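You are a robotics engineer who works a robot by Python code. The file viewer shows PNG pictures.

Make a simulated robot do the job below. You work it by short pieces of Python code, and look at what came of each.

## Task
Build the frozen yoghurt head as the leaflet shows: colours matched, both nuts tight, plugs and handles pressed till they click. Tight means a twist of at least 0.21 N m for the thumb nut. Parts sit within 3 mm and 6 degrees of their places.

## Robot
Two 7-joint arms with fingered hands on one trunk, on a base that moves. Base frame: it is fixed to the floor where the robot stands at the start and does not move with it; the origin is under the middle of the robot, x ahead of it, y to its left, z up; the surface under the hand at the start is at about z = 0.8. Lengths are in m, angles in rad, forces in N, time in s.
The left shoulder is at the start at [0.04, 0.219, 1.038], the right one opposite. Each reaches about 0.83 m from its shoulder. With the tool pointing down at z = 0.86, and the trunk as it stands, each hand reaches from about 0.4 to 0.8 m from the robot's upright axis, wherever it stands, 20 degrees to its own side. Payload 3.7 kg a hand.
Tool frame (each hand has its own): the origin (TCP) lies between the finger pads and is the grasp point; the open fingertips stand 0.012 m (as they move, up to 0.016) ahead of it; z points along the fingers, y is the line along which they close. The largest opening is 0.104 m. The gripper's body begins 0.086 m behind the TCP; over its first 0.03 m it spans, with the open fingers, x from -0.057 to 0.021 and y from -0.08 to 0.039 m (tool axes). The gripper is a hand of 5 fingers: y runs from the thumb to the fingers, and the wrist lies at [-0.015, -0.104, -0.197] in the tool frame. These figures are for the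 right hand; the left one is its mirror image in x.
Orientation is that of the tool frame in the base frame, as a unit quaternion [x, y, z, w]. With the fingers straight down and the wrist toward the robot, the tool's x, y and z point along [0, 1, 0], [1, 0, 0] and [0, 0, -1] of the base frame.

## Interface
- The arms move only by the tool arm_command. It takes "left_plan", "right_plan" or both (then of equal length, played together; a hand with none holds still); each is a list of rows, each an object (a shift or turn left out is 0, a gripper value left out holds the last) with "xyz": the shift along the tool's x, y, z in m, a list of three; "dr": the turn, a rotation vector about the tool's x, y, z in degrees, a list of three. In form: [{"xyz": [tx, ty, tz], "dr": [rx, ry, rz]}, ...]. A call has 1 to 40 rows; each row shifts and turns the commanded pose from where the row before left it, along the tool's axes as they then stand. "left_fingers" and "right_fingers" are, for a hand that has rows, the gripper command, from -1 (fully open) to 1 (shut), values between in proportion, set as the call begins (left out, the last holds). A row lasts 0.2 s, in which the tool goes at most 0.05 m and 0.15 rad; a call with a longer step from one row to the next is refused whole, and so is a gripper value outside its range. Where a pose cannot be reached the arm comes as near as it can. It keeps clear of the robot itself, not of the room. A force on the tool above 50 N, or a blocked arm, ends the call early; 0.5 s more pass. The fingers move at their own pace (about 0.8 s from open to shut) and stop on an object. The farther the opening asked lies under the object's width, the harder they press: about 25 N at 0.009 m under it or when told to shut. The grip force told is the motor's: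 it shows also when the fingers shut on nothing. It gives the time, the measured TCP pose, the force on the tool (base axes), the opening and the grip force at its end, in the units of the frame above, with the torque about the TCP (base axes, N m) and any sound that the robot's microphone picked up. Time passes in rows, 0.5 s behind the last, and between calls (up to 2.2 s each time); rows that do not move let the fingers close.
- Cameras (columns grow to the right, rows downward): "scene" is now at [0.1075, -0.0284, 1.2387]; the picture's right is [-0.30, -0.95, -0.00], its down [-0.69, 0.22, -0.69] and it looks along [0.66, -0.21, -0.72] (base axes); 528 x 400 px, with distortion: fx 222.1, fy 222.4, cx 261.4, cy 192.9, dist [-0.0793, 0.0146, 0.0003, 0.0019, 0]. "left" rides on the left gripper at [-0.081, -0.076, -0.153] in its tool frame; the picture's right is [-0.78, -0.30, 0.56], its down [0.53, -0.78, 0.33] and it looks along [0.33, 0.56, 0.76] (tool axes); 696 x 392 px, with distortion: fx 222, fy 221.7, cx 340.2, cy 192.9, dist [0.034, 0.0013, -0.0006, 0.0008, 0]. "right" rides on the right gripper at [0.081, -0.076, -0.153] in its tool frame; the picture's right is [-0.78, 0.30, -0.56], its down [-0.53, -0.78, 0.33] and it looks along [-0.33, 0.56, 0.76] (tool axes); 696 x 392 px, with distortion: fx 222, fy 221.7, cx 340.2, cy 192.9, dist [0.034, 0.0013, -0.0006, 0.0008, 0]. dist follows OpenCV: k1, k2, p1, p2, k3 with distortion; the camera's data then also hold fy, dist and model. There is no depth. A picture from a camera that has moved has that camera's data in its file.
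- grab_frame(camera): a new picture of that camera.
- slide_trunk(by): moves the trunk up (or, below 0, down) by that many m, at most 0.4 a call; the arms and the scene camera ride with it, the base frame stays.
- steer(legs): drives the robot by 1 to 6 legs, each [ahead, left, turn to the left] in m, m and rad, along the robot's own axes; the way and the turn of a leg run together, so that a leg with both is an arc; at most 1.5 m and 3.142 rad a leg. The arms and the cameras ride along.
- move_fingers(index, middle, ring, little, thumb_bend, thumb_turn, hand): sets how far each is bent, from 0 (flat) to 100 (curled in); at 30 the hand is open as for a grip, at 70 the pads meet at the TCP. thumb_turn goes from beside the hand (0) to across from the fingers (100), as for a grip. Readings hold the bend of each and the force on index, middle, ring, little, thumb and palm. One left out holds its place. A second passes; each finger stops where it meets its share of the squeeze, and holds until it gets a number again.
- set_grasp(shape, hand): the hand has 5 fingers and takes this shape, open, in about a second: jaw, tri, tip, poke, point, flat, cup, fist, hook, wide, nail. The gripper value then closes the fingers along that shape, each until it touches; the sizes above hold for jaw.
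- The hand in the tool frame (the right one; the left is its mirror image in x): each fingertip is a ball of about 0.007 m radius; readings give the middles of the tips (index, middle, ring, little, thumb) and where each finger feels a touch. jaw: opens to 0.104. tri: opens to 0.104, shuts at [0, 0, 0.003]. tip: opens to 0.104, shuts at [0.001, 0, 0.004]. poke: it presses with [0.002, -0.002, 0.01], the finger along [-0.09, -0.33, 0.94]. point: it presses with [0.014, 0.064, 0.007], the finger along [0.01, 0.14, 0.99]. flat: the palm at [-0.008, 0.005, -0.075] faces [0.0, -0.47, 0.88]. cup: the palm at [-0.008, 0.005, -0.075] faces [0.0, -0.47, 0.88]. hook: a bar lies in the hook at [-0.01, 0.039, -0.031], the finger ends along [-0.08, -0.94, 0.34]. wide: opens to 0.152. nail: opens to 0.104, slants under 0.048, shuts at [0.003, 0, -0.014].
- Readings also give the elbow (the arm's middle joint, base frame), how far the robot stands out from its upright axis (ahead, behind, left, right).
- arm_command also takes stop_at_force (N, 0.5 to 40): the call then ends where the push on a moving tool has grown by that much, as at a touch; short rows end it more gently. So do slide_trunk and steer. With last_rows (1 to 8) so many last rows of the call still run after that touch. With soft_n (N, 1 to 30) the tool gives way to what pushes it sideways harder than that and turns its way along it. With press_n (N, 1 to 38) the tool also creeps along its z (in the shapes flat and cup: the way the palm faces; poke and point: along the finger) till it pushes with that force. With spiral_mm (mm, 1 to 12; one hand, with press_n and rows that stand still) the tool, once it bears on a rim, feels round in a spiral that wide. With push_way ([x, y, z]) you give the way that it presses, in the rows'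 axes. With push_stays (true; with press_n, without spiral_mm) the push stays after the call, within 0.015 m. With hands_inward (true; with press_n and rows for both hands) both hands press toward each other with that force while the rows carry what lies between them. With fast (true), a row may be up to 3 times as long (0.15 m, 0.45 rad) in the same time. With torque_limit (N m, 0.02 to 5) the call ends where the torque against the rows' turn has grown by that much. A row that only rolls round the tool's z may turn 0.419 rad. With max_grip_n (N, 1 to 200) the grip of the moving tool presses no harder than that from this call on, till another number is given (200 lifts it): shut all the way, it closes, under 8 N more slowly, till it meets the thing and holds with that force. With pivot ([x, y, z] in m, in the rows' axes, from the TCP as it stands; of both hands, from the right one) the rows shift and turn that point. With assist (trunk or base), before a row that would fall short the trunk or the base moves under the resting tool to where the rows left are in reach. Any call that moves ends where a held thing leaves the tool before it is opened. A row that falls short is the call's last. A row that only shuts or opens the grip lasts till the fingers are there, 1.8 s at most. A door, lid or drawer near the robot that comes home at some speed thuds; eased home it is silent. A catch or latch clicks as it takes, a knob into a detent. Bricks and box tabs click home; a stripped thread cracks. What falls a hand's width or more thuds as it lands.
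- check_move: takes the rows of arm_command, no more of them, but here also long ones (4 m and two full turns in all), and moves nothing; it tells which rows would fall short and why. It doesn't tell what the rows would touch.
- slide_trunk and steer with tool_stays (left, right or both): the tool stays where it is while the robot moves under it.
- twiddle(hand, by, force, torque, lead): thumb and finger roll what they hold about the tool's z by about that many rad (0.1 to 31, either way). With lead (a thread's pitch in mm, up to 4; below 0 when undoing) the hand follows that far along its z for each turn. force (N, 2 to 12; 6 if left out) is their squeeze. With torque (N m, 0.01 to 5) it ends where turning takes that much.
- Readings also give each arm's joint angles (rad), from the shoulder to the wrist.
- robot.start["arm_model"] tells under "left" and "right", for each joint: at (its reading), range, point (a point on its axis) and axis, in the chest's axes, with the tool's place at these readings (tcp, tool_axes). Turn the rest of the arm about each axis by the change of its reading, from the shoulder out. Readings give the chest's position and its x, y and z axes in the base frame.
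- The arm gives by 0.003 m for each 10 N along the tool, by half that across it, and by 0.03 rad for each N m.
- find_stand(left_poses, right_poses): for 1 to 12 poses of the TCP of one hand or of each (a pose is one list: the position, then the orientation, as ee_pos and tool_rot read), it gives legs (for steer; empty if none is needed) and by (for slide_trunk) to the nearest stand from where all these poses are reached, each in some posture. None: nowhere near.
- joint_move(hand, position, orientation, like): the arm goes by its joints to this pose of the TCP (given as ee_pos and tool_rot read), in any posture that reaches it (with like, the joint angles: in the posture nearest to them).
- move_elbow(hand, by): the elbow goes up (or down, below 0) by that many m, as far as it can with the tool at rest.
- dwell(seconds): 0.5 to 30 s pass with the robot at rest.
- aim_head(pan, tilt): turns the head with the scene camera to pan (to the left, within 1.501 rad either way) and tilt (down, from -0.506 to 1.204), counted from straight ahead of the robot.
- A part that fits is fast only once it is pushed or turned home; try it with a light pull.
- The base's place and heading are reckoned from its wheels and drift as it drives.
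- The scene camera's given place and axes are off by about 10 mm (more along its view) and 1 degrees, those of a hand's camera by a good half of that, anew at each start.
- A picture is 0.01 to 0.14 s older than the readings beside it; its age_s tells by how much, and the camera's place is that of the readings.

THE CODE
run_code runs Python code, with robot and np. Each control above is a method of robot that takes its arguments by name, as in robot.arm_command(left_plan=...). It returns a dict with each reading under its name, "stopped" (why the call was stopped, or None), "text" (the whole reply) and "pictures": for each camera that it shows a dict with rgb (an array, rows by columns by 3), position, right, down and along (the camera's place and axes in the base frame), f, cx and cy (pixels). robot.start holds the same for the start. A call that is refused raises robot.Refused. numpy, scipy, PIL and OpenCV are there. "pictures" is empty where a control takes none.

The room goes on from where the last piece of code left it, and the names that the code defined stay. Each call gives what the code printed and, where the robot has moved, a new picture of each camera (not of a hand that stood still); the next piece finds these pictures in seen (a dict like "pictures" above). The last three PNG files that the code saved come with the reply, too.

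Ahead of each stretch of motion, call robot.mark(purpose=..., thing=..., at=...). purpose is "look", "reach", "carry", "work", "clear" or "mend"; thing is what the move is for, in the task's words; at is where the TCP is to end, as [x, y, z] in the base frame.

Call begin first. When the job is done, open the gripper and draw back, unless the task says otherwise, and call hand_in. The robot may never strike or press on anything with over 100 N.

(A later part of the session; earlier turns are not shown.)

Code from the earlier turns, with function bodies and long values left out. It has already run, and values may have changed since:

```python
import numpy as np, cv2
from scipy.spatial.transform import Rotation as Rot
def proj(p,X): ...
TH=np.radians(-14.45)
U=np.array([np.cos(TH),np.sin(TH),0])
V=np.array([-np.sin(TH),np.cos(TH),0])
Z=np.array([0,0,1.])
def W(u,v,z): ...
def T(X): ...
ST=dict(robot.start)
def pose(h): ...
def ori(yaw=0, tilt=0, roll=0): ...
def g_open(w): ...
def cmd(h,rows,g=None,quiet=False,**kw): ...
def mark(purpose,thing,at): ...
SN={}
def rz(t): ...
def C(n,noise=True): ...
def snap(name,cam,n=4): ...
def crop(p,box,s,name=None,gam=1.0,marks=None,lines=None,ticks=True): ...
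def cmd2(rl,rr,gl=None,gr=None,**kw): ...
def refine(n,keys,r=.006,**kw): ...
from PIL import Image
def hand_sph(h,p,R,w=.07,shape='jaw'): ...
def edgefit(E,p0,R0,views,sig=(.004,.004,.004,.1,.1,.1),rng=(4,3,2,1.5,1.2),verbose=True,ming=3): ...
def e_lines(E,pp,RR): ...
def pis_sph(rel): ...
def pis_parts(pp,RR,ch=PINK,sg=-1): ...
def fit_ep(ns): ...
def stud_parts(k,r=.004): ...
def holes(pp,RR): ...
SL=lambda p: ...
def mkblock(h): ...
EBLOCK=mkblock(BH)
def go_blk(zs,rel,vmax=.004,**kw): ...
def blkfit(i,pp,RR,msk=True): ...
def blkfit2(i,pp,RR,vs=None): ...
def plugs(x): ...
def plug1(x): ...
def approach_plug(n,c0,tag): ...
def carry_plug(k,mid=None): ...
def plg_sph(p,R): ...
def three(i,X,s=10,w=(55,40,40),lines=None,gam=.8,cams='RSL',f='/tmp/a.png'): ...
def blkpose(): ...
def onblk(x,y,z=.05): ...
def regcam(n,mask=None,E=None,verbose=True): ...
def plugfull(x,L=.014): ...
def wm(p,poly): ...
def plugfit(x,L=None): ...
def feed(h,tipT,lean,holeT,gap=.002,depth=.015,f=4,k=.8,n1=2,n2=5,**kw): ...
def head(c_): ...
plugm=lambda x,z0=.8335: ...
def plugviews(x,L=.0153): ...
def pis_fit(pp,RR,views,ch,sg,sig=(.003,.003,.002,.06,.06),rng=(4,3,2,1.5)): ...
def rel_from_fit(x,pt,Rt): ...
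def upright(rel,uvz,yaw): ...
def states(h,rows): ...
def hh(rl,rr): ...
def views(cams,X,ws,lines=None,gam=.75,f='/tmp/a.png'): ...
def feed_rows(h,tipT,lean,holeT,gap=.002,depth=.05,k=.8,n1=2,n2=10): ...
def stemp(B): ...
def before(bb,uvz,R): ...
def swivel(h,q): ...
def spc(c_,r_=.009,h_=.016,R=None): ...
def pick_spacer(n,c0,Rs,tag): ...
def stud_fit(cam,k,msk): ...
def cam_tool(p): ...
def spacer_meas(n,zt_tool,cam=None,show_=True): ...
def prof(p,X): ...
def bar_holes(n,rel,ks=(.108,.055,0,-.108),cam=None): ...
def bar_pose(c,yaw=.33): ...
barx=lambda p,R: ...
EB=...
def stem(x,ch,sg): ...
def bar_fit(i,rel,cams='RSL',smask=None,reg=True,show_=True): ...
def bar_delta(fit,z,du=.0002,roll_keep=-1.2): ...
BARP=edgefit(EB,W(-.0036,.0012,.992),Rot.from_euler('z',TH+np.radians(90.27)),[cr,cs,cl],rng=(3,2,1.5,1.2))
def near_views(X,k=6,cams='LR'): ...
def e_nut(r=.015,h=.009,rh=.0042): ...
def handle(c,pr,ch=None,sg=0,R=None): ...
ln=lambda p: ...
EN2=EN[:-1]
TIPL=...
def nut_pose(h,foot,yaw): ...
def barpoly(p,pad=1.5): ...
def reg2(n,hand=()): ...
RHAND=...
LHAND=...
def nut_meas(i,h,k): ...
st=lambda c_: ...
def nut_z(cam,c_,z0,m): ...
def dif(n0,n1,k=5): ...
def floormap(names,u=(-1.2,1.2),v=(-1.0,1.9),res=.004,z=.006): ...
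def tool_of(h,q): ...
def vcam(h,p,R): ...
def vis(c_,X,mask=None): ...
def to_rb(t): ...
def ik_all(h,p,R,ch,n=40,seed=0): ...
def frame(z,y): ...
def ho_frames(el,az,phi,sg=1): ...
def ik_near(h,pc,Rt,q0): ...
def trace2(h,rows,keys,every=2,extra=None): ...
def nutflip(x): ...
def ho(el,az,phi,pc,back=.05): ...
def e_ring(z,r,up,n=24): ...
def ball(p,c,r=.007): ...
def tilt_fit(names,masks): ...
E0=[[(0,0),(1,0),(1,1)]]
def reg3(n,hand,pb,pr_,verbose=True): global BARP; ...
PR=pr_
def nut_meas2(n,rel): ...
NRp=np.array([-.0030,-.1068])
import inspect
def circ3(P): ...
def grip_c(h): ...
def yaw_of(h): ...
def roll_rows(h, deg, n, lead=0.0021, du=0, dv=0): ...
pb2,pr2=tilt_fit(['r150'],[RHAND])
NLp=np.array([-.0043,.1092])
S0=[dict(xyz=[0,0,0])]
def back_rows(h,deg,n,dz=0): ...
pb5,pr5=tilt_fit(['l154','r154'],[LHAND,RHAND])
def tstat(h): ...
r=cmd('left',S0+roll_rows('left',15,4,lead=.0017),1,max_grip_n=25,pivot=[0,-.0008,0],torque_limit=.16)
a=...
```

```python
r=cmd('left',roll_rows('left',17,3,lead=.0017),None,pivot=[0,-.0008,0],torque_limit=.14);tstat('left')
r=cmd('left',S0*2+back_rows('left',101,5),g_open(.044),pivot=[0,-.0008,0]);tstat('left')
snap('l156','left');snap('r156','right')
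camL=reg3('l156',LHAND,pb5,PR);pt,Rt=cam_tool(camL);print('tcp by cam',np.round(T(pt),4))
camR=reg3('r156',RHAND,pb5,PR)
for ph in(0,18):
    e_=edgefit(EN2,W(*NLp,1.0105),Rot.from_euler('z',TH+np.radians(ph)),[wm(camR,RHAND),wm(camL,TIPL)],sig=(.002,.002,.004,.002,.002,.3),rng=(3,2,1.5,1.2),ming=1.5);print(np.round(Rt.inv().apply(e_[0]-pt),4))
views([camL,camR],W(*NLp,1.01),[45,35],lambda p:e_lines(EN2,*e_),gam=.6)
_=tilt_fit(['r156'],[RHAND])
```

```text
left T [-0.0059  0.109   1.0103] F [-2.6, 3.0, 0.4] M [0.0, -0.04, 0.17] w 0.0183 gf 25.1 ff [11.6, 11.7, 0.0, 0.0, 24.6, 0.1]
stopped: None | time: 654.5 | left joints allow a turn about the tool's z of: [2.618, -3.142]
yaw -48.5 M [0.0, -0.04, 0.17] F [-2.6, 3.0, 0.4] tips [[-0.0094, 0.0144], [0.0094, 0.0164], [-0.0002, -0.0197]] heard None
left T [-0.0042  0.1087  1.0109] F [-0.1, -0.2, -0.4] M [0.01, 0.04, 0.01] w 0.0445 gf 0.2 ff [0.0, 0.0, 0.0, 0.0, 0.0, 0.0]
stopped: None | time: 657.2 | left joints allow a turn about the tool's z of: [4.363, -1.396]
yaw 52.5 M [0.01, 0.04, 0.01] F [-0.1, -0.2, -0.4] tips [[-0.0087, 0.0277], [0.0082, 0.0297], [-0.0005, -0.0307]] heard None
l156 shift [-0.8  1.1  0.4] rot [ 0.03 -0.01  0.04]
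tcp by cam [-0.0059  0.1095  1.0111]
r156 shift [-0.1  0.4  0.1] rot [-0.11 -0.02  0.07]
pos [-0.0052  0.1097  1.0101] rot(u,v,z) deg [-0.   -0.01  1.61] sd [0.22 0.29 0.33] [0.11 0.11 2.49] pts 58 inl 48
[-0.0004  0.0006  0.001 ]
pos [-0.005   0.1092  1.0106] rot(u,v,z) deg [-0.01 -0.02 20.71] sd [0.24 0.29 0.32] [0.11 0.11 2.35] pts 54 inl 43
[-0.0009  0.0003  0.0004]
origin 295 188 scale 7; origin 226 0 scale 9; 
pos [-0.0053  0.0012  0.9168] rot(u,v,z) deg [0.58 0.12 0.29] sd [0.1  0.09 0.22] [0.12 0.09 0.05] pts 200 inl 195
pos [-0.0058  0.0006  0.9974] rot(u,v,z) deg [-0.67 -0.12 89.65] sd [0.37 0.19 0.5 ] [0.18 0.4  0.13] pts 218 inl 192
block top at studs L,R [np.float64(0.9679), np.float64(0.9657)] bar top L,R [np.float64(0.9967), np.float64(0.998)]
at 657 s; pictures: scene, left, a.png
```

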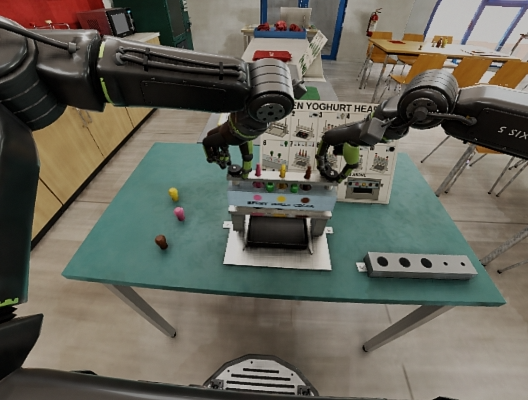

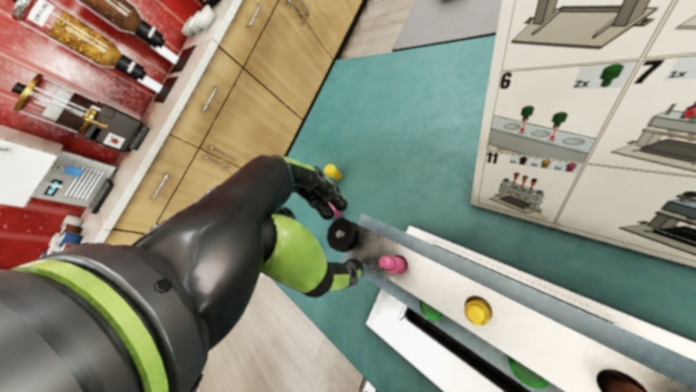

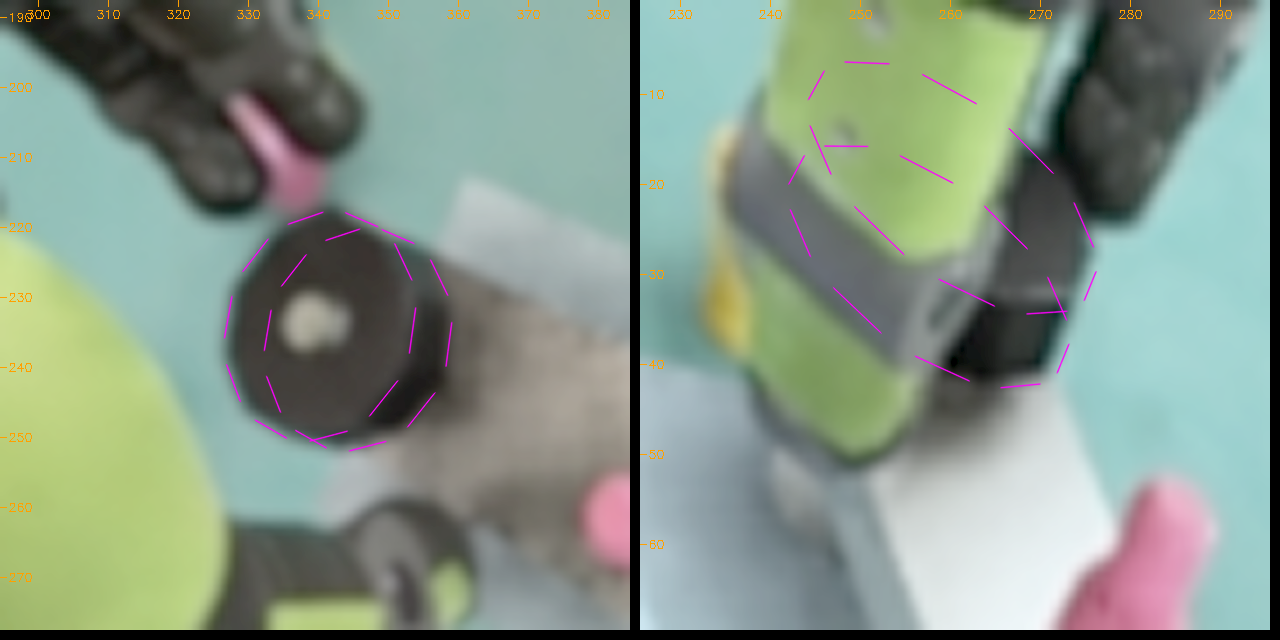

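```python
def gray(n): return cv2.cvtColor(SN[n]['rgb'].astype(np.uint8),cv2.COLOR_RGB2GRAY).astype(np.float32)
def shift_(n0,n1,box):
    x0,y0,x1,y1=box;a=gray(n0);b=gray(n1);m=np.zeros(a.shape,np.uint8);m[y0:y1,x0:x1]=1
    w=np.eye(2,3,dtype=np.float32);w[0,2]=x0;w[1,2]=y0
    cc,w=cv2.findTransformECC(a[y0:y1,x0:x1],b,w,cv2.MOTION_TRANSLATION,(3,100,1e-6),None,1);return np.round([w[0,2]-x0,w[1,2]-y0],2),round(cc,3)
boxes=dict(pinkH=(188,15,216,55),frameL=(200,78,216,130),blockL=(208,32,232,80),pinkdot=(226,95,242,122),pinkstem=(278,50,296,72),yelstem=(296,106,318,128),plug=(248,112,268,135),browndot=(260,194,278,220),frameR=(262,262,290,298))
for n in('r151','r152','r154','r155','r156'):
    print(n,{k:tuple(float(x) for x in shift_('r150',n,b)[0]) for k,b in boxes.items()})
cam=C('r156');print('px per mm z at left bar end',(proj(cam,W(-.004,.11,.996))-proj(cam,W(-.004,.11,.995))),'v',(proj(cam,W(-.004,.111,.996))-proj(cam,W(-.004,.11,.996))),'u',(proj(cam,W(-.003,.11,.996))-proj(cam,W(-.004,.11,.996))))
print(T(BARP[0]),T(PR[0]));print(len(EB),np.round(np.array([e[0] for e in EB]).min(0),4),np.round(np.array([e[0] for e in EB]).max(0),4))
print([k for k in SN if k[1:].isdigit() and int(k[1:])>95])
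```

```text
r151 {'pinkH': (-0.5299999713897705, 0.009999999776482582), 'frameL': (-0.46000000834465027, -0.20000000298023224), 'blockL': (-0.7799999713897705, -0.019999999552965164), 'pinkdot': (-0.5600000023841858, -0.20999999344348907), 'pinkstem': (0.1899999976158142, -2.0399999618530273), 'yelstem': (-0.41999998688697815, -0.14000000059604645), 'plug': (-0.4399999976158142, -0.18000000715255737), 'browndot': (-0.20000000298023224, -0.17000000178813934), 'frameR': (-0.05999999865889549, -0.23999999463558197)}
r152 {'pinkH': (-0.20000000298023224, 0.2800000011920929), 'frameL': (-0.4399999976158142, 0.009999999776482582), 'blockL': (-0.5, 0.5699999928474426), 'pinkdot': (-0.33000001311302185, 0.38999998569488525), 'pinkstem': (0.8600000143051147, 3.2200000286102295), 'yelstem': (-0.6800000071525574, -0.9300000071525574), 'plug': (-0.4300000071525574, -0.029999999329447746), 'browndot': (-0.44999998807907104, -0.019999999552965164), 'frameR': (-0.6499999761581421, -0.20999999344348907)}
r154 {'pinkH': (-0.8700000047683716, 0.6700000166893005), 'frameL': (-0.8999999761581421, -0.03999999910593033), 'blockL': (-1.1200000047683716, 0.7599999904632568), 'pinkdot': (-0.8500000238418579, 0.20000000298023224), 'pinkstem': (0.20999999344348907, 3.309999942779541), 'yelstem': (-1.090000033378601, -1.1699999570846558), 'plug': (-0.8500000238418579, 0.029999999329447746), 'browndot': (-0.6899999976158142, -0.11999999731779099), 'frameR': (-0.7599999904632568, -0.17000000178813934)}
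r155 {'pinkH': (-0.8999999761581421, 0.019999999552965164), 'frameL': (-0.8299999833106995, -0.27000001072883606), 'blockL': (-1.0700000524520874, 0.2800000011920929), 'pinkdot': (-0.800000011920929, 0.029999999329447746), 'pinkstem': (0.7699999809265137, 1.690000057220459), 'yelstem': (-0.9200000166893005, -1.1799999475479126), 'plug': (-0.7599999904632568, -0.14000000059604645), 'browndot': (-0.6499999761581421, -0.11999999731779099), 'frameR': (-0.7099999785423279, -0.30000001192092896)}
r156 {'pinkH': (0.28999999165534973, 0.6100000143051147), 'frameL': (-0.4099999964237213, 0.05000000074505806), 'blockL': (-0.5799999833106995, 0.8999999761581421), 'pinkdot': (-0.5699999928474426, -0.029999999329447746), 'pinkstem': (-1.1799999475479126, -1.149999976158142), 'yelstem': (-0.7200000286102295, -1.409999966621399), 'plug': (-0.5799999833106995, -0.20000000298023224), 'browndot': (-0.5299999713897705, -0.25), 'frameR': (-0.6200000047683716, -0.14000000059604645)}
px per mm z at left bar end [ 0.2711 -0.8936] v [-0.3345 -0.8644] u [0.9924 0.2746]
[-0.0033  0.0009  0.9938] [-0.0025  0.0009  0.9947]
Traceback (most recent call last):
  File "code293", line 10, in <module>
    print(T(BARP[0]),T(PR[0]));print(len(EB),np.round(np.array([e[0] for e in EB]).min(0),4),np.round(np.array([e[0] for e in EB]).max(0),4))
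                                                      ~~~~~~~~^^^^^^^^^^^^^^^^^^^^
ValueError: setting an array element with a sequence. The requested array has an inhomogeneous shape after 1 dimensions. The detected shape was (17,) + inhomogeneous part.
at 657 s; pictures: none, as the robot has not moved
```

```python
print([k for k in SN if k[1:].isdigit() and int(k[1:])>95])
print([ (np.round(e[0].min(0),4),np.round(e[0].max(0),4)) for e in EB][:17])
def barfit(names,masks,cams=None,sig=(.0006,.0006,.003,.003,.03,.003)):
    vs=[wm(c_,m) for c_,m in zip(cams or [C(n) for n in names],masks)]
    pr_=edgefit(EB,*PR,vs,sig=sig,rng=(3,2,1.5,1.2))
    print('bar top L,R',[round(float(T(pr_[0]+pr_[1].apply([s_,0,0]))[2]),4) for s_ in(.1078,-.1078)]);return pr_
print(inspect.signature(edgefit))
cR150=reg3('r150',RHAND,pb5,PR);cR156=reg3('r156',RHAND,pb5,PR)
a=[crop(c_,(215,0,335,280),4,None,gam=.8,lines=e_lines(EB,*BARP)) for c_ in(cR150,cR156)]
Image.fromarray(np.hstack(a)).save('/tmp/a.png')
crop(camL,(320,180,696,392),4,'/tmp/b.png',gam=.8,lines=e_lines(EB,*BARP));
```

```text
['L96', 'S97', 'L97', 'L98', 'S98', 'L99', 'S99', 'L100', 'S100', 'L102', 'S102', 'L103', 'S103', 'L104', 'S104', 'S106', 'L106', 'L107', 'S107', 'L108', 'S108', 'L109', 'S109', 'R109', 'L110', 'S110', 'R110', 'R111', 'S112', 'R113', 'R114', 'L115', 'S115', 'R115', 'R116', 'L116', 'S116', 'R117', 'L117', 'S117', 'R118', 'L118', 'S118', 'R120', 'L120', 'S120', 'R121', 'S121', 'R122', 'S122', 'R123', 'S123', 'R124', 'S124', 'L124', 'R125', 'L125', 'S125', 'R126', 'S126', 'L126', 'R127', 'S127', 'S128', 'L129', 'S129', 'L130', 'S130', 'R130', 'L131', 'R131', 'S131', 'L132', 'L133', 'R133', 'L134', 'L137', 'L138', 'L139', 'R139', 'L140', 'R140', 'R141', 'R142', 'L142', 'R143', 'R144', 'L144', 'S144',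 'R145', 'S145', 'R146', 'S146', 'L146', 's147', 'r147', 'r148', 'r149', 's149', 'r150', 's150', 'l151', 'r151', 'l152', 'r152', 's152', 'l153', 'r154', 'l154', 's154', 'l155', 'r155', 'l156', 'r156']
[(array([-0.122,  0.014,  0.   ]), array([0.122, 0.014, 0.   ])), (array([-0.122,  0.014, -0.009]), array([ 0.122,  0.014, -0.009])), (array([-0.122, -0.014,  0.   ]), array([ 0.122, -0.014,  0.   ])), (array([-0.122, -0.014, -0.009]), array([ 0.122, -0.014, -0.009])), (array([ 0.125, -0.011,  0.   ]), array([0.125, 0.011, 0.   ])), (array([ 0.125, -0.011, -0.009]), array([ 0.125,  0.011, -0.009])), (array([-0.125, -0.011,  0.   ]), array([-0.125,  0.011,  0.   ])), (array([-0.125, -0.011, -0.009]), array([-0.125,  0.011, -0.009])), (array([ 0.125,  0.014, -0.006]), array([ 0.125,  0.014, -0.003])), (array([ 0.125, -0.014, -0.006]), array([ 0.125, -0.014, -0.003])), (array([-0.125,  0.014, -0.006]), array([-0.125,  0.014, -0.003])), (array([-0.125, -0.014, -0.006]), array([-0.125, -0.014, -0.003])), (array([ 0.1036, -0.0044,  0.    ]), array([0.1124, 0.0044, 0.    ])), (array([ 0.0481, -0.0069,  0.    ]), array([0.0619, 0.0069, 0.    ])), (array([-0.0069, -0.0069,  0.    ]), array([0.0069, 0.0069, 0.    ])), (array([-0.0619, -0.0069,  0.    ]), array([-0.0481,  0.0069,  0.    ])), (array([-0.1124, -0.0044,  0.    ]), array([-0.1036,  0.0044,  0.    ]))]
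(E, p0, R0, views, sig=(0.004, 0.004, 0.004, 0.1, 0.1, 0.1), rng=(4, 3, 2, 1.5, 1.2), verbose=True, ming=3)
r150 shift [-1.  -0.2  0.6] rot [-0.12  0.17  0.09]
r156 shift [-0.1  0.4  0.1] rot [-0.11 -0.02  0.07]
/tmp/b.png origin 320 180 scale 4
at 657 s; pictures: a.png, b.png
```

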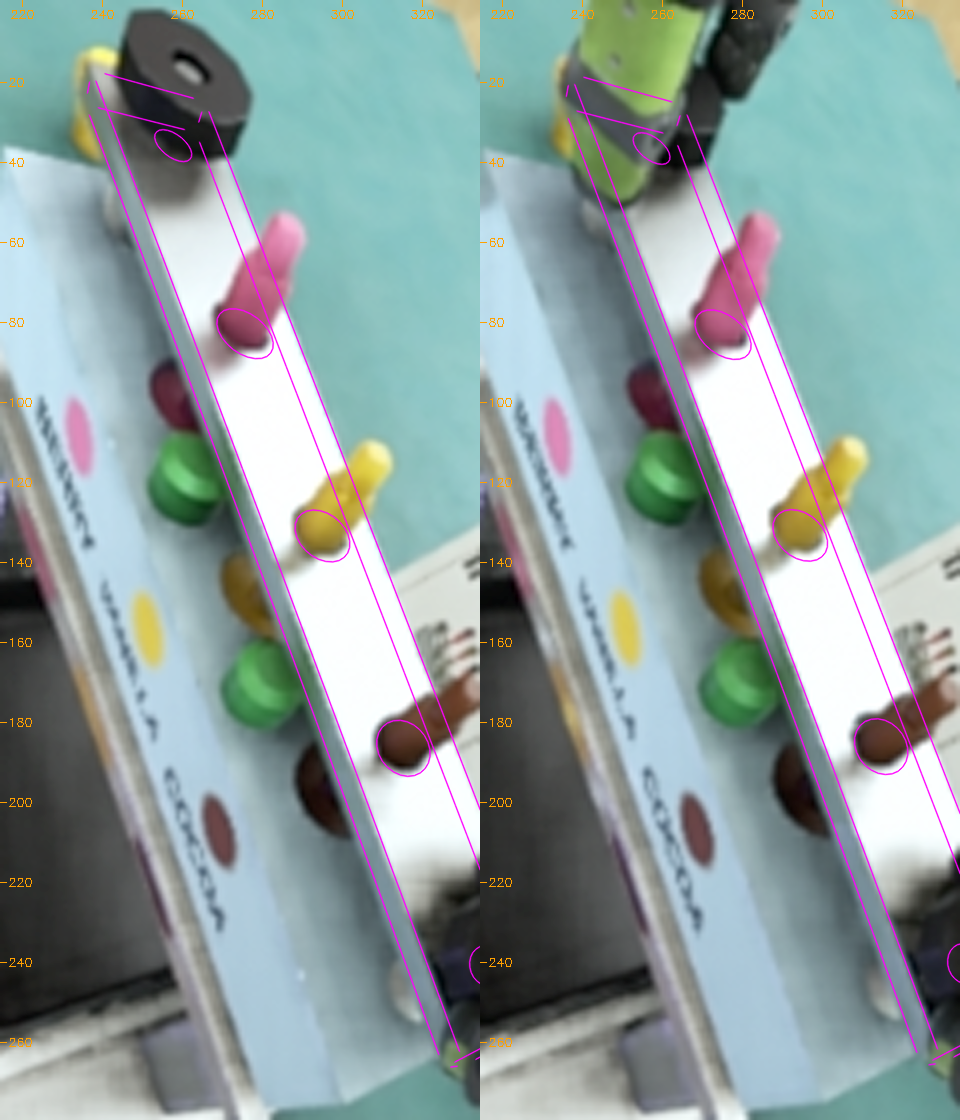

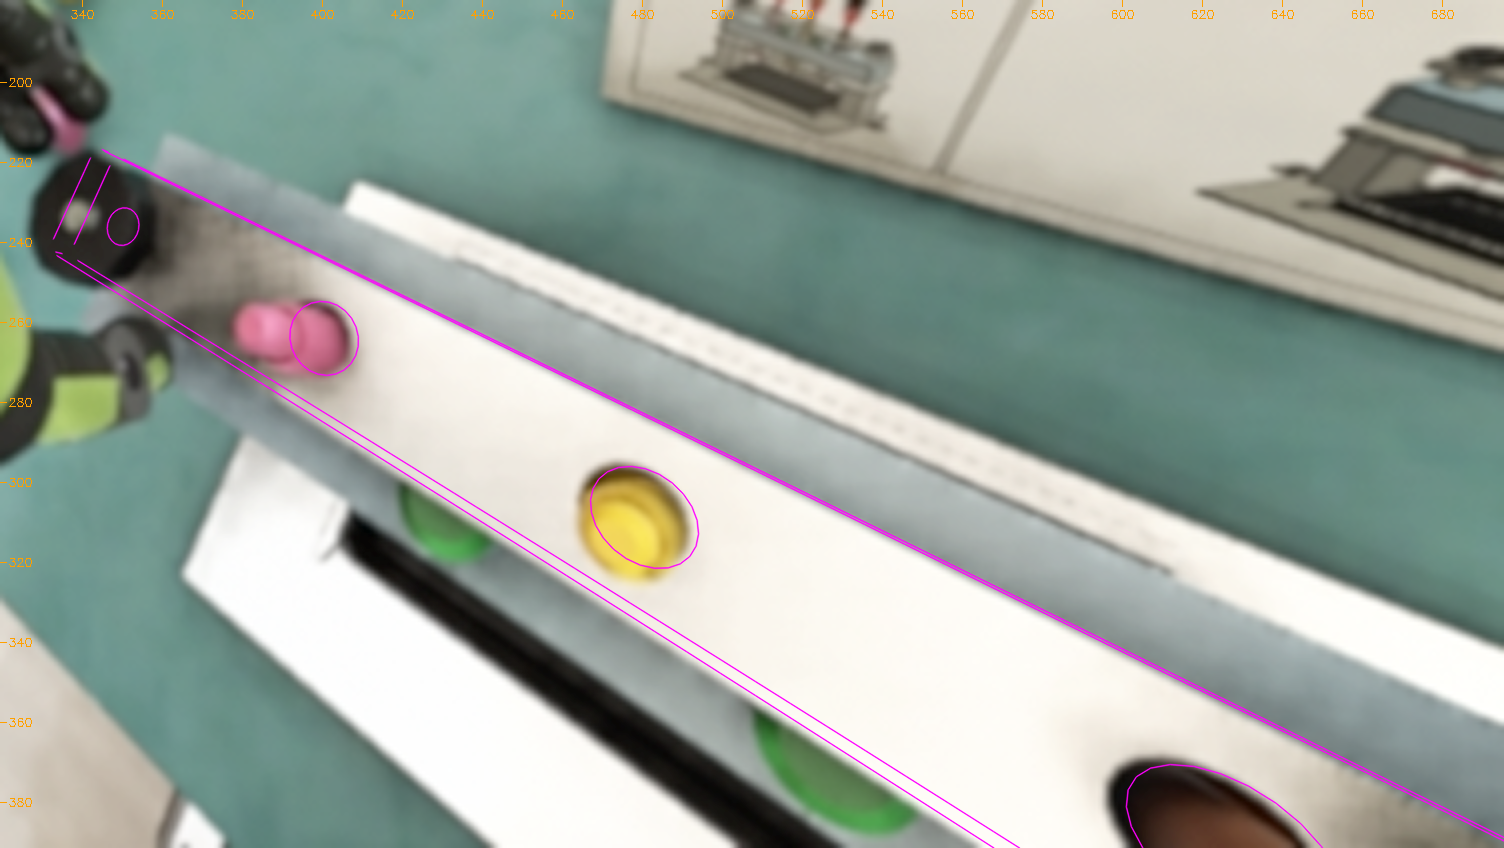

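```python
cL=reg3('l156',LHAND,pb5,PR)
thumbmask=[[(230,0),(300,0),(290,45),(240,58)]]
f1=barfit(None,[LHAND,RHAND+thumbmask],[cL,cR156],sig=(.002,.002,.003,.003,.03,.01))
f2=barfit(None,[LHAND,RHAND],[reg3('l153',LHAND,pb5,PR),cR150],sig=(.002,.002,.003,.003,.03,.01))
f3=barfit(None,[LHAND,RHAND],[reg3('l151',LHAND,pb5,PR),cR150],sig=(.002,.002,.003,.003,.03,.01))
f4=barfit(None,[LHAND,RHAND],[reg3('l155',LHAND,pb5,PR),reg3('r155',RHAND,pb5,PR)],sig=(.002,.002,.003,.003,.03,.01))
a=[crop(c_,(215,0,335,280),4,None,gam=.8,lines=e_lines(EB,*f1)) for c_ in(cR150,cR156)]
Image.fromarray(np.hstack(a)).save('/tmp/a.png')
print(T(blkpose()[0]),np.degrees((Rot.from_euler('z',-TH)*blkpose()[1]).as_rotvec()))
```

```text
l156 shift [-0.8  1.1  0.4] rot [ 0.03 -0.01  0.04]
pos [-0.004   0.0024  0.9947] rot(u,v,z) deg [-0.46 -1.63 90.43] sd [0.04 0.05 0.08] [0.11 0.33 0.05] pts 267 inl 209
bar top L,R [0.9961, 0.9933]
l153 shift [-0.8  0.9  0.3] rot [ 0.03 -0.01  0.08]
pos [-0.0039  0.0022  0.9941] rot(u,v,z) deg [-0.38 -1.37 90.48] sd [0.04 0.05 0.08] [0.09 0.32 0.04] pts 312 inl 249
bar top L,R [0.9953, 0.9929]
l151 shift [-0.2  0.9  1.1] rot [-0.16  0.01 -0.02]
pos [-0.0046  0.0016  0.9952] rot(u,v,z) deg [-0.37 -1.16 90.43] sd [0.06 0.06 0.1 ] [0.09 0.25 0.04] pts 429 inl 340
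bar top L,R [0.9961, 0.9942]
l155 shift [-0.2  1.2  0.7] rot [-0.05  0.01 -0.01]
r155 shift [-0.7  0.7 -0. ] rot [-0.11  0.04  0.02]
pos [-0.0048  0.0023  0.996 ] rot(u,v,z) deg [-0.07 -1.36 90.45] sd [0.08 0.07 0.13] [0.1  0.26 0.06] pts 432 inl 335
bar top L,R [0.9975, 0.9944]
[-0.0039  0.0018  0.9161] [0.   0.   0.33]
at 657 s; pictures: a.png
```

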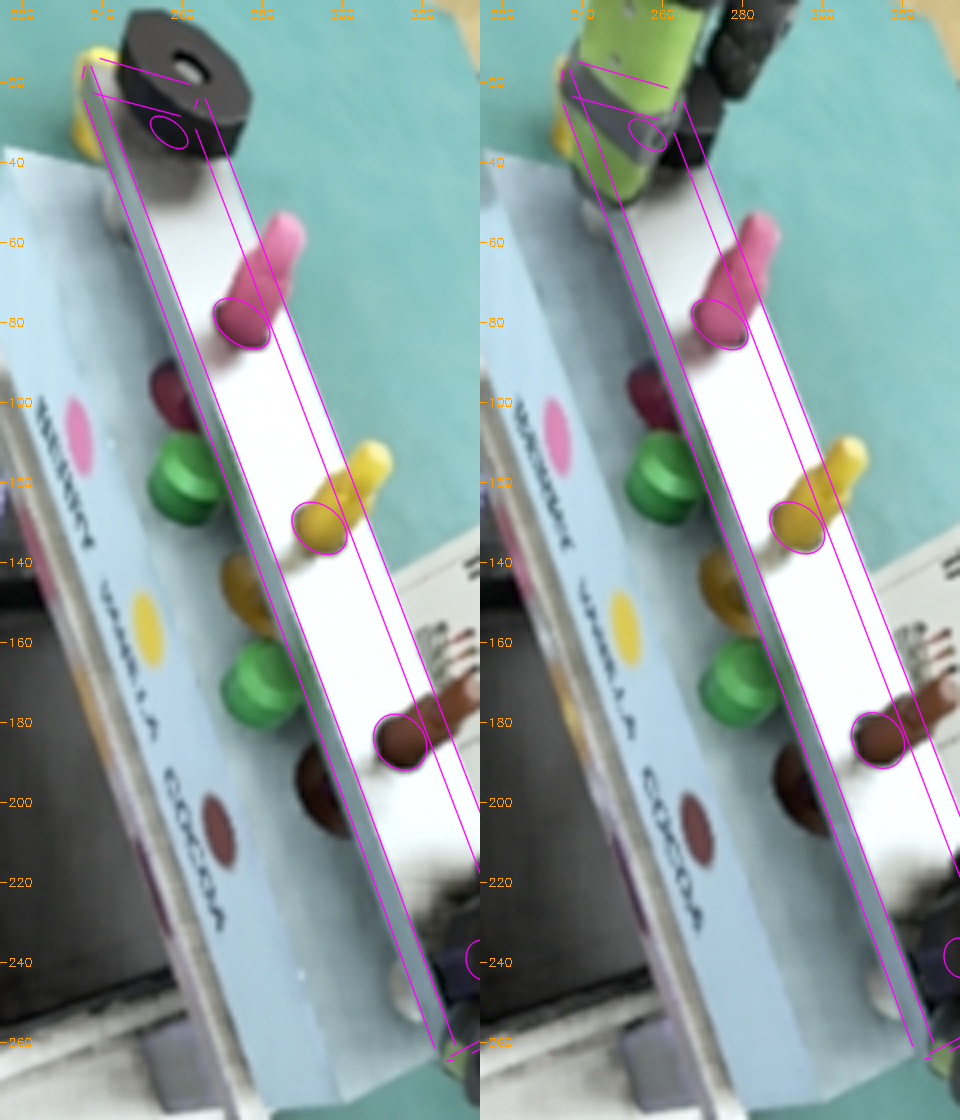

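```python
def swing(h,yaw1,n,c=(0,-.001),dz=0,start=None):
    # rows that turn the tool about the vertical through tool point c, to table yaw yaw1
    p,R=start or pose(h);y=rz(-TH)@R.apply([0,1,0]);y0=np.degrees(np.arctan2(y[1],y[0]));P=p+R.apply([*c,0]);rows=[]
    for i in range(1,n+1):
        R2=Rot.from_euler('z',np.radians((yaw1-y0)/n))*R;p2=P+Z*dz*i/n-R2.apply([*c,0])
        rows.append(dict(xyz=[float(x) for x in R.inv().apply(p2-p)],dr=[float(x) for x in np.degrees((R.inv()*R2).as_rotvec())]));p,R=p2,R2
    return rows
cR=grip_c('right')
rl=swing('left',-48,5,(0,-.0005))+S0*4;rr=S0*4+swing('right',-50,5,(0,-.0018))
hh(rl,rr)
print(robot.check_move(left_plan=rl,right_plan=rr)['text'])
trace2('right',rr,['stems','bar'],every=0);trace2('left',rl,['stems','bar'],every=0)
```

```text
touch (array([ 0.0026, -0.0011]), np.float64(0.015410220421109344)) tips (array([ 0.0015, -0.002 ]), np.float64(0.019636189370669625))
hand to hand [0.07 0.07 0.08 0.12 0.12 0.09 0.08 0.07 0.06]
every row is in reach
left fingertips at the last pose, as now bent (base frame): [[0.504, 0.017, 1.006], [0.519, 0.024, 1.006], [0.518, 0.064, 1.065], [0.527, 0.07, 1.072], [0.485, 0.073, 1.007]]
right fingertips at the last pose, as now bent (base frame): [[0.462, -0.174, 1.004], [0.443, -0.181, 1.004], [0.421, -0.169, 1.074], [0.41, -0.173, 1.078], [0.438, -0.144, 1.004]]
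min clearance 0.001 end [ 2.2   0.41 -2.01  1.82 -1.59  1.66 -1.  ]
min clearance 0.003 end [ 1.92  0.74 -1.67  1.84  1.68 -1.01  0.29]
at 657 s; pictures: scene
```

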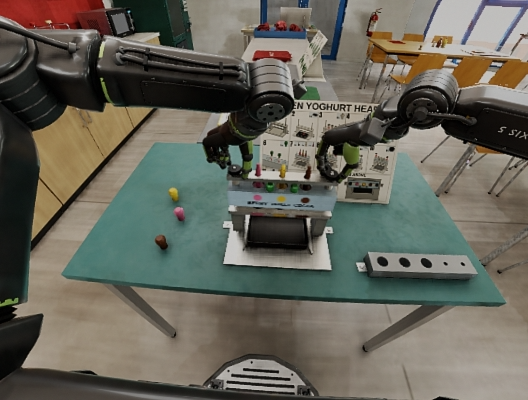

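```python
mark('mend','right thumb nut',pose('right')[0])
rr=S0*4+swing('right',-50,5,(0,-.0018),dz=.0005)
r=cmd2(rl,rr,None,g_open(.044))
r=cmd('right',S0*2,1,max_grip_n=25);cR=grip_c('right');tstat('right')
snap('r157','right')
r=cmd('right',roll_rows('right',-24,2,lead=.0013),None,pivot=[0,-.0015,0],torque_limit=.7);tstat('right')
```

```text
left T [-0.0037  0.1092  1.0093] F [-0.5, -0.4, 0.1] M [0.0, 0.0, 0.02] w 0.0445 gf 0.0 ff [0.1, 0.0, 0.0, 0.1, 0.0, 0.0]
right T [-0.0015 -0.1072  1.0069] F [0.0, 0.4, -0.5] M [0.0, -0.02, -0.02] w 0.0444 gf 0.0 ff [0.1, 0.0, 0.1, 0.0, 0.0, 0.1]
stopped: None | time: 660.2 | left joints allow a turn about the tool's z of: [2.618, -1.571] | right joints allow a turn about the tool's z of: [4.538, -1.571]
right T [-0.0012 -0.1073  1.0068] F [1.5, 0.0, 0.0] M [-0.01, 0.02, 0.04] w 0.021 gf 17.5 ff [6.8, 9.4, 0.0, 0.1, 15.0, 0.1]
stopped: None | time: 661.9 | right joints allow a turn about the tool's z of: [4.538, -1.571]
touch (array([-0.0017, -0.0023]), np.float64(0.014547208662695883)) tips (array([-0.0028, -0.0024]), np.float64(0.01945602744666116))
yaw -50.1 M [-0.01, 0.02, 0.04] F [1.5, 0.0, 0.0] tips [[0.0088, 0.0132], [-0.0085, 0.0162], [-0.0003, -0.0217]] heard None
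right T [-0.0004 -0.1085  1.0081] F [-1.5, -3.1, -0.9] M [-0.02, -0.01, -0.21] w 0.0172 gf 25.4 ff [11.3, 15.4, 0.0, 0.1, 24.3, 0.0]
stopped: None | time: 662.8 | right joints allow a turn about the tool's z of: [4.887, -1.222]
yaw -26.3 M [-0.02, -0.01, -0.21] F [-1.5, -3.1, -0.9] tips [[0.0078, 0.014], [-0.0086, 0.0134], [0.0079, -0.021]] heard None
at 663 s; pictures: scene, right, left
```

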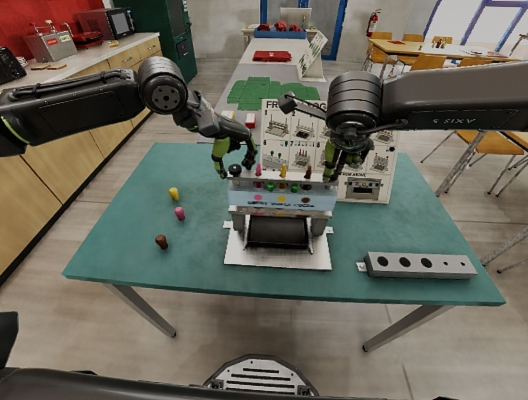

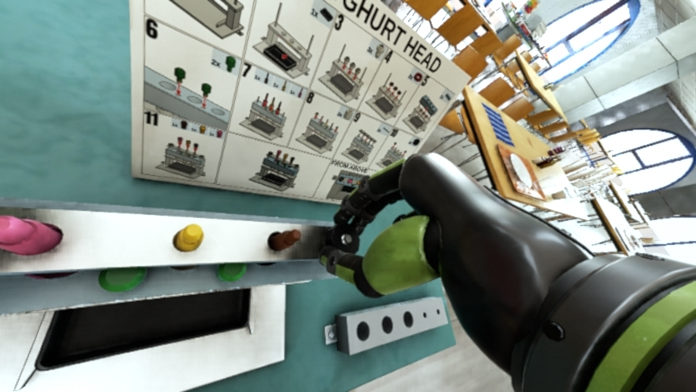

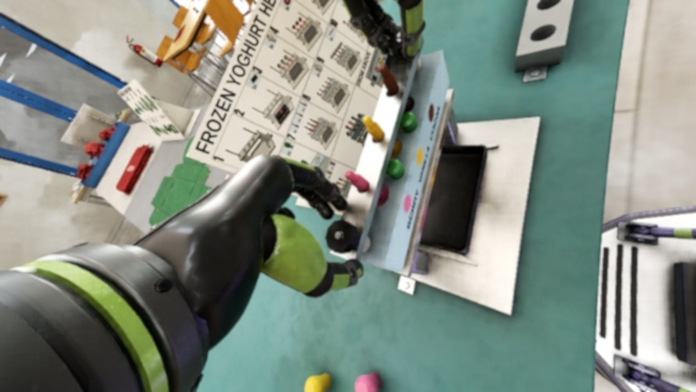

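```python
snap('r158','right');snap('l158','left')
c0=reg3('r157',RHAND,pb5,f1);c1=reg3('r158',RHAND,pb5,f1)
ims=[]
for c_ in(c0,c1):
    # rectify the nut's top plane into table axes
    g=np.linspace(-.024,.024,480);uu,vv=np.meshgrid(g[::-1],g[::-1],indexing='ij');P=np.array([W(NRp[0]+a,-.1078+b,1.0078) for a,b in zip(uu.ravel()[::1],vv.ravel()[::1])]) if False else W(NRp[0],-.1078,1.0078)+uu.reshape(-1,1)*U+vv.reshape(-1,1)*V
    uv=proj(c_,P).reshape(480,480,2).astype(np.float32);im=cv2.remap(c_['rgb'].astype(np.uint8),uv[...,0],uv[...,1],cv2.INTER_CUBIC);ims.append((255*(im/255.)**.45).astype(np.uint8))
Image.fromarray(np.hstack(ims)).save('/tmp/a.png')
print(ST['right_touch'],ST['right_bend'])
for yl in range(-60,61,15):
    o=[]
    for yr in range(-60,46,15):
        cl,r1=hand_sph('left',W(*NLp,1.01),ori(yl),.044,'tri');cr,r2=hand_sph('right',W(*NRp,1.008),ori(yr),.044,'tri');o.append((np.linalg.norm(cl[:,None]-cr[None],axis=2)-r1[:,None]-r2[None]).min())
    print(yl,np.round(o,3))
```

```text
r157 shift [-1.1 -0.2  0.2] rot [-0.02  0.01 -0.07]
r158 shift [-1.  -1.6 -0.6] rot [ 0.    0.01 -0.01]
[[0.0072, 0.0097, 0.0034], [-0.0071, 0.0093, 0.0045], None, None, [0.0049, -0.0173, 0.0032]] [64.0, 66.0, 100.0, 100.0, 59.0, 97.0]
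-60 [0.063 0.06  0.068 0.087 0.108 0.128 0.116 0.106]
-45 [0.067 0.063 0.07  0.072 0.079 0.098 0.121 0.111]
-30 [0.04  0.051 0.056 0.044 0.049 0.068 0.095 0.12 ]
-15 [0.011 0.023 0.03  0.015 0.019 0.039 0.068 0.098]
0 [-0.014  0.     0.003 -0.016 -0.008  0.018  0.048  0.078]
15 [-0.029 -0.009 -0.024 -0.043 -0.017  0.013  0.043  0.071]
30 [-0.022 -0.027 -0.043 -0.027  0.001  0.028  0.054  0.073]
45 [-0.035 -0.036 -0.029 -0.006  0.002  0.024  0.052  0.066]
60 [-0.049 -0.036 -0.02  -0.025 -0.013  0.012  0.04   0.068]
at 663 s; pictures: a.png
```

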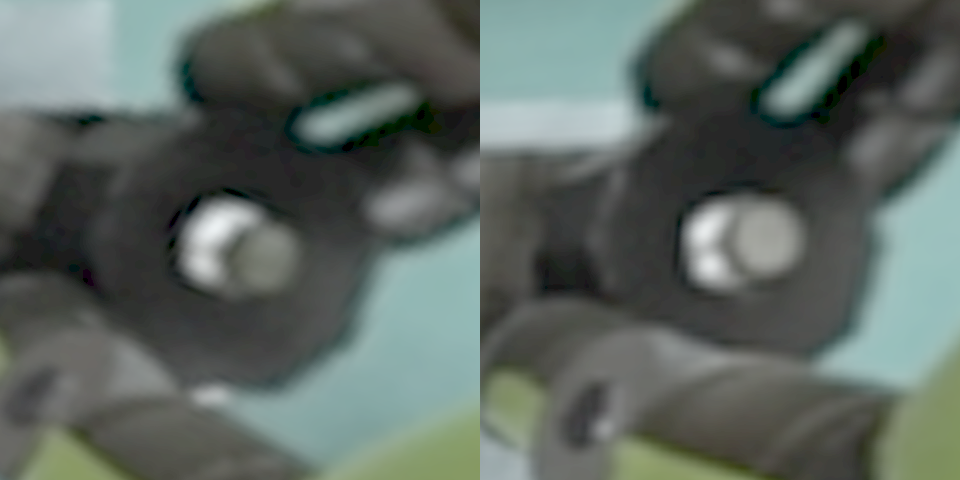

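```python
r=cmd('right',roll_rows('right',-68,7,lead=.0013),None,pivot=[0,-.0012,0],torque_limit=.3);tstat('right');print(ST['right_bend'],ST['right_touch'])
snap('r159','right');snap('l159','left');refine('r159',[]);refine('l159',[])
def btilt(names,masks):
    vs=[wm(C(n),m+barpoly(C(n))) for n,m in zip(names,masks)];pp,RR=blkpose()
    pb=edgefit(EBLOCK,pp,RR,vs,sig=(.002,.002,.003,.03,.01,.01),rng=(3,2,1.5,1.2))
    print('block top at studs L,R',[round(float(T(pb[0]+pb[1].apply([0,s_,.05]))[2]),4) for s_ in(.1078,-.1078)]);return pb
_=btilt(['r159'],[RHAND]);_=btilt(['l159'],[LHAND]);_=btilt(['l158'],[LHAND])
a=[crop(SN[n],(320,0,470,290),3,None,gam=.7) for n in('l158','l159')]
Image.fromarray(np.hstack(a)).save('/tmp/a.png')
```

```text
right T [-0.0002 -0.097   1.007 ] F [5.1, 17.4, -0.4] M [0.06, -0.06, -0.04] w 0.0046 gf 24.7 ff [0.1, 14.1, 0.0, 0.0, 22.7, 0.0]
stopped: None | time: 664.7 | right joints allow a turn about the tool's z of: [6.109, 0.0]
yaw 42.2 M [0.06, -0.06, -0.04] F [5.1, 17.4, -0.4] tips [[0.0101, 0.0047], [-0.0049, 0.0096], [0.0146, -0.0036]] heard None
[70.0, 66.0, 100.0, 100.0, 68.0, 95.0] [None, [-0.0041, 0.0057, 0.0044], None, None, [0.01, -0.005, 0.0026]]
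r159 refined on 10 [-0.  -0.8  0.3 -0.3 -0.2 -0.9]
l159 refined on 16 [-0.3  0.   0.4  0.4 -0.4 -0.7]
pos [-0.0043  0.001   0.9165] rot(u,v,z) deg [0.42 0.01 0.24] sd [0.1  0.08 0.21] [0.13 0.1  0.06] pts 192 inl 185
block top at studs L,R [0.9673, 0.9657]
pos [-0.0049  0.0005  0.916 ] rot(u,v,z) deg [0.3  0.1  0.37] sd [0.15 0.72 0.9 ] [0.22 0.19 0.09] pts 182 inl 172
block top at studs L,R [0.9665, 0.9654]
pos [-0.005   0.0014  0.9162] rot(u,v,z) deg [0.56 0.26 0.32] sd [0.16 0.68 0.89] [0.23 0.18 0.1 ] pts 178 inl 171
block top at studs L,R [0.9672, 0.9651]
at 665 s; pictures: scene, right, a.png
```

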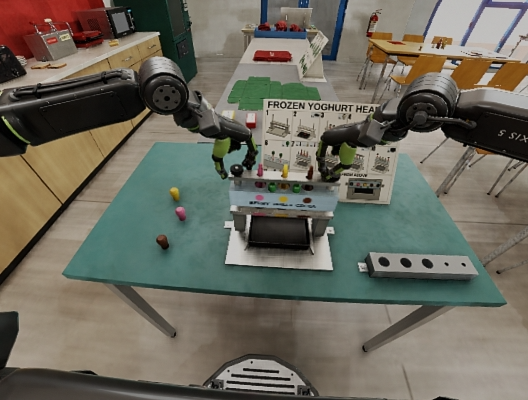

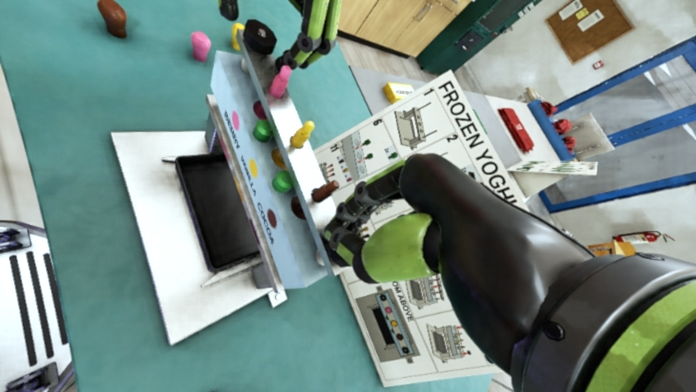

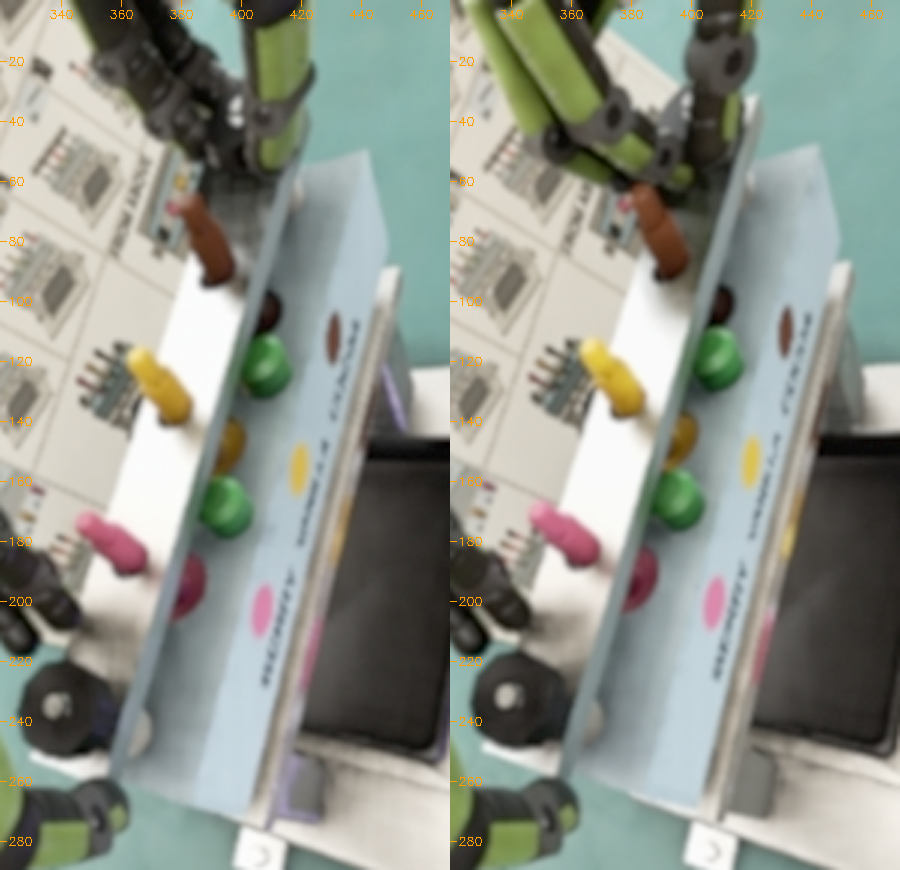

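```python
r=cmd('right',S0*3,g_open(.046));tstat('right');print(ST['right_bend'],ST['right_touch'])
snap('r160','right');snap('l160','left');snap('s160','scene');refine('r160',[]);refine('l160',[])
pb6=btilt(['r160'],[RHAND]);_=btilt(['l160'],[LHAND]);_=btilt(['r160','l160'],[RHAND,LHAND])
cR160=reg3('r160',RHAND,pb6,f1);cL160=reg3('l160',LHAND,pb6,f1)
f5=barfit(None,[LHAND,RHAND],[cL160,cR160],sig=(.002,.002,.003,.003,.03,.01))
crop(SN['r160'],(190,0,390,300),4,'/tmp/b.png',gam=.7);
```

```text
right T [-0.0006 -0.0991  1.0079] F [-0.3, 1.2, -0.2] M [0.04, 0.02, 0.0] w 0.046 gf 0.2 ff [0.1, 0.0, 0.1, 0.1, 0.0, 0.0]
stopped: None | time: 667.3 | right joints allow a turn about the tool's z of: [6.109, 0.0]
yaw 42.2 M [0.04, 0.02, 0.0] F [-0.3, 1.2, -0.2] tips [[0.0096, 0.0302], [-0.008, 0.0302], [0.0002, -0.0298]] heard None
[53.0, 52.0, 95.0, 96.0, 52.0, 100.0] [None, [-0.0041, 0.0057, 0.0044], None, None, [0.01, -0.005, 0.0026]]
r160 refined on 7 [ 1.1 -1.7 -0.5 -0.1  0.  -1.2]
l160 refined on 16 [-0.9  0.4  0.2 -0.2  0.2 -0.1]
pos [-0.0045  0.001   0.9163] rot(u,v,z) deg [ 0.47 -0.01  0.29] sd [0.1  0.08 0.21] [0.12 0.1  0.05] pts 192 inl 184
block top at studs L,R [0.9672, 0.9654]
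pos [-0.0044  0.0009  0.916 ] rot(u,v,z) deg [0.4  0.07 0.3 ] sd [0.16 0.71 0.91] [0.23 0.19 0.1 ] pts 170 inl 163
block top at studs L,R [0.9667, 0.9652]
pos [-0.0045  0.0011  0.9162] rot(u,v,z) deg [0.51 0.01 0.32] sd [0.06 0.07 0.12] [0.08 0.07 0.03] pts 362 inl 351
block top at studs L,R [0.9671, 0.9652]
r160 shift [ 0. -0. -0.] rot [0.   0.01 0.  ]
l160 shift [-0.1 -0.1  0.1] rot [-0.   -0.03 -0.03]
pos [-0.0034  0.0017  0.9939] rot(u,v,z) deg [ 0.12 -0.61 90.09] sd [0.07 0.07 0.11] [0.09 0.28 0.05] pts 418 inl 321
bar top L,R [0.9948, 0.993]
/tmp/b.png origin 190 0 scale 4
at 667 s; pictures: scene, right, b.png
```

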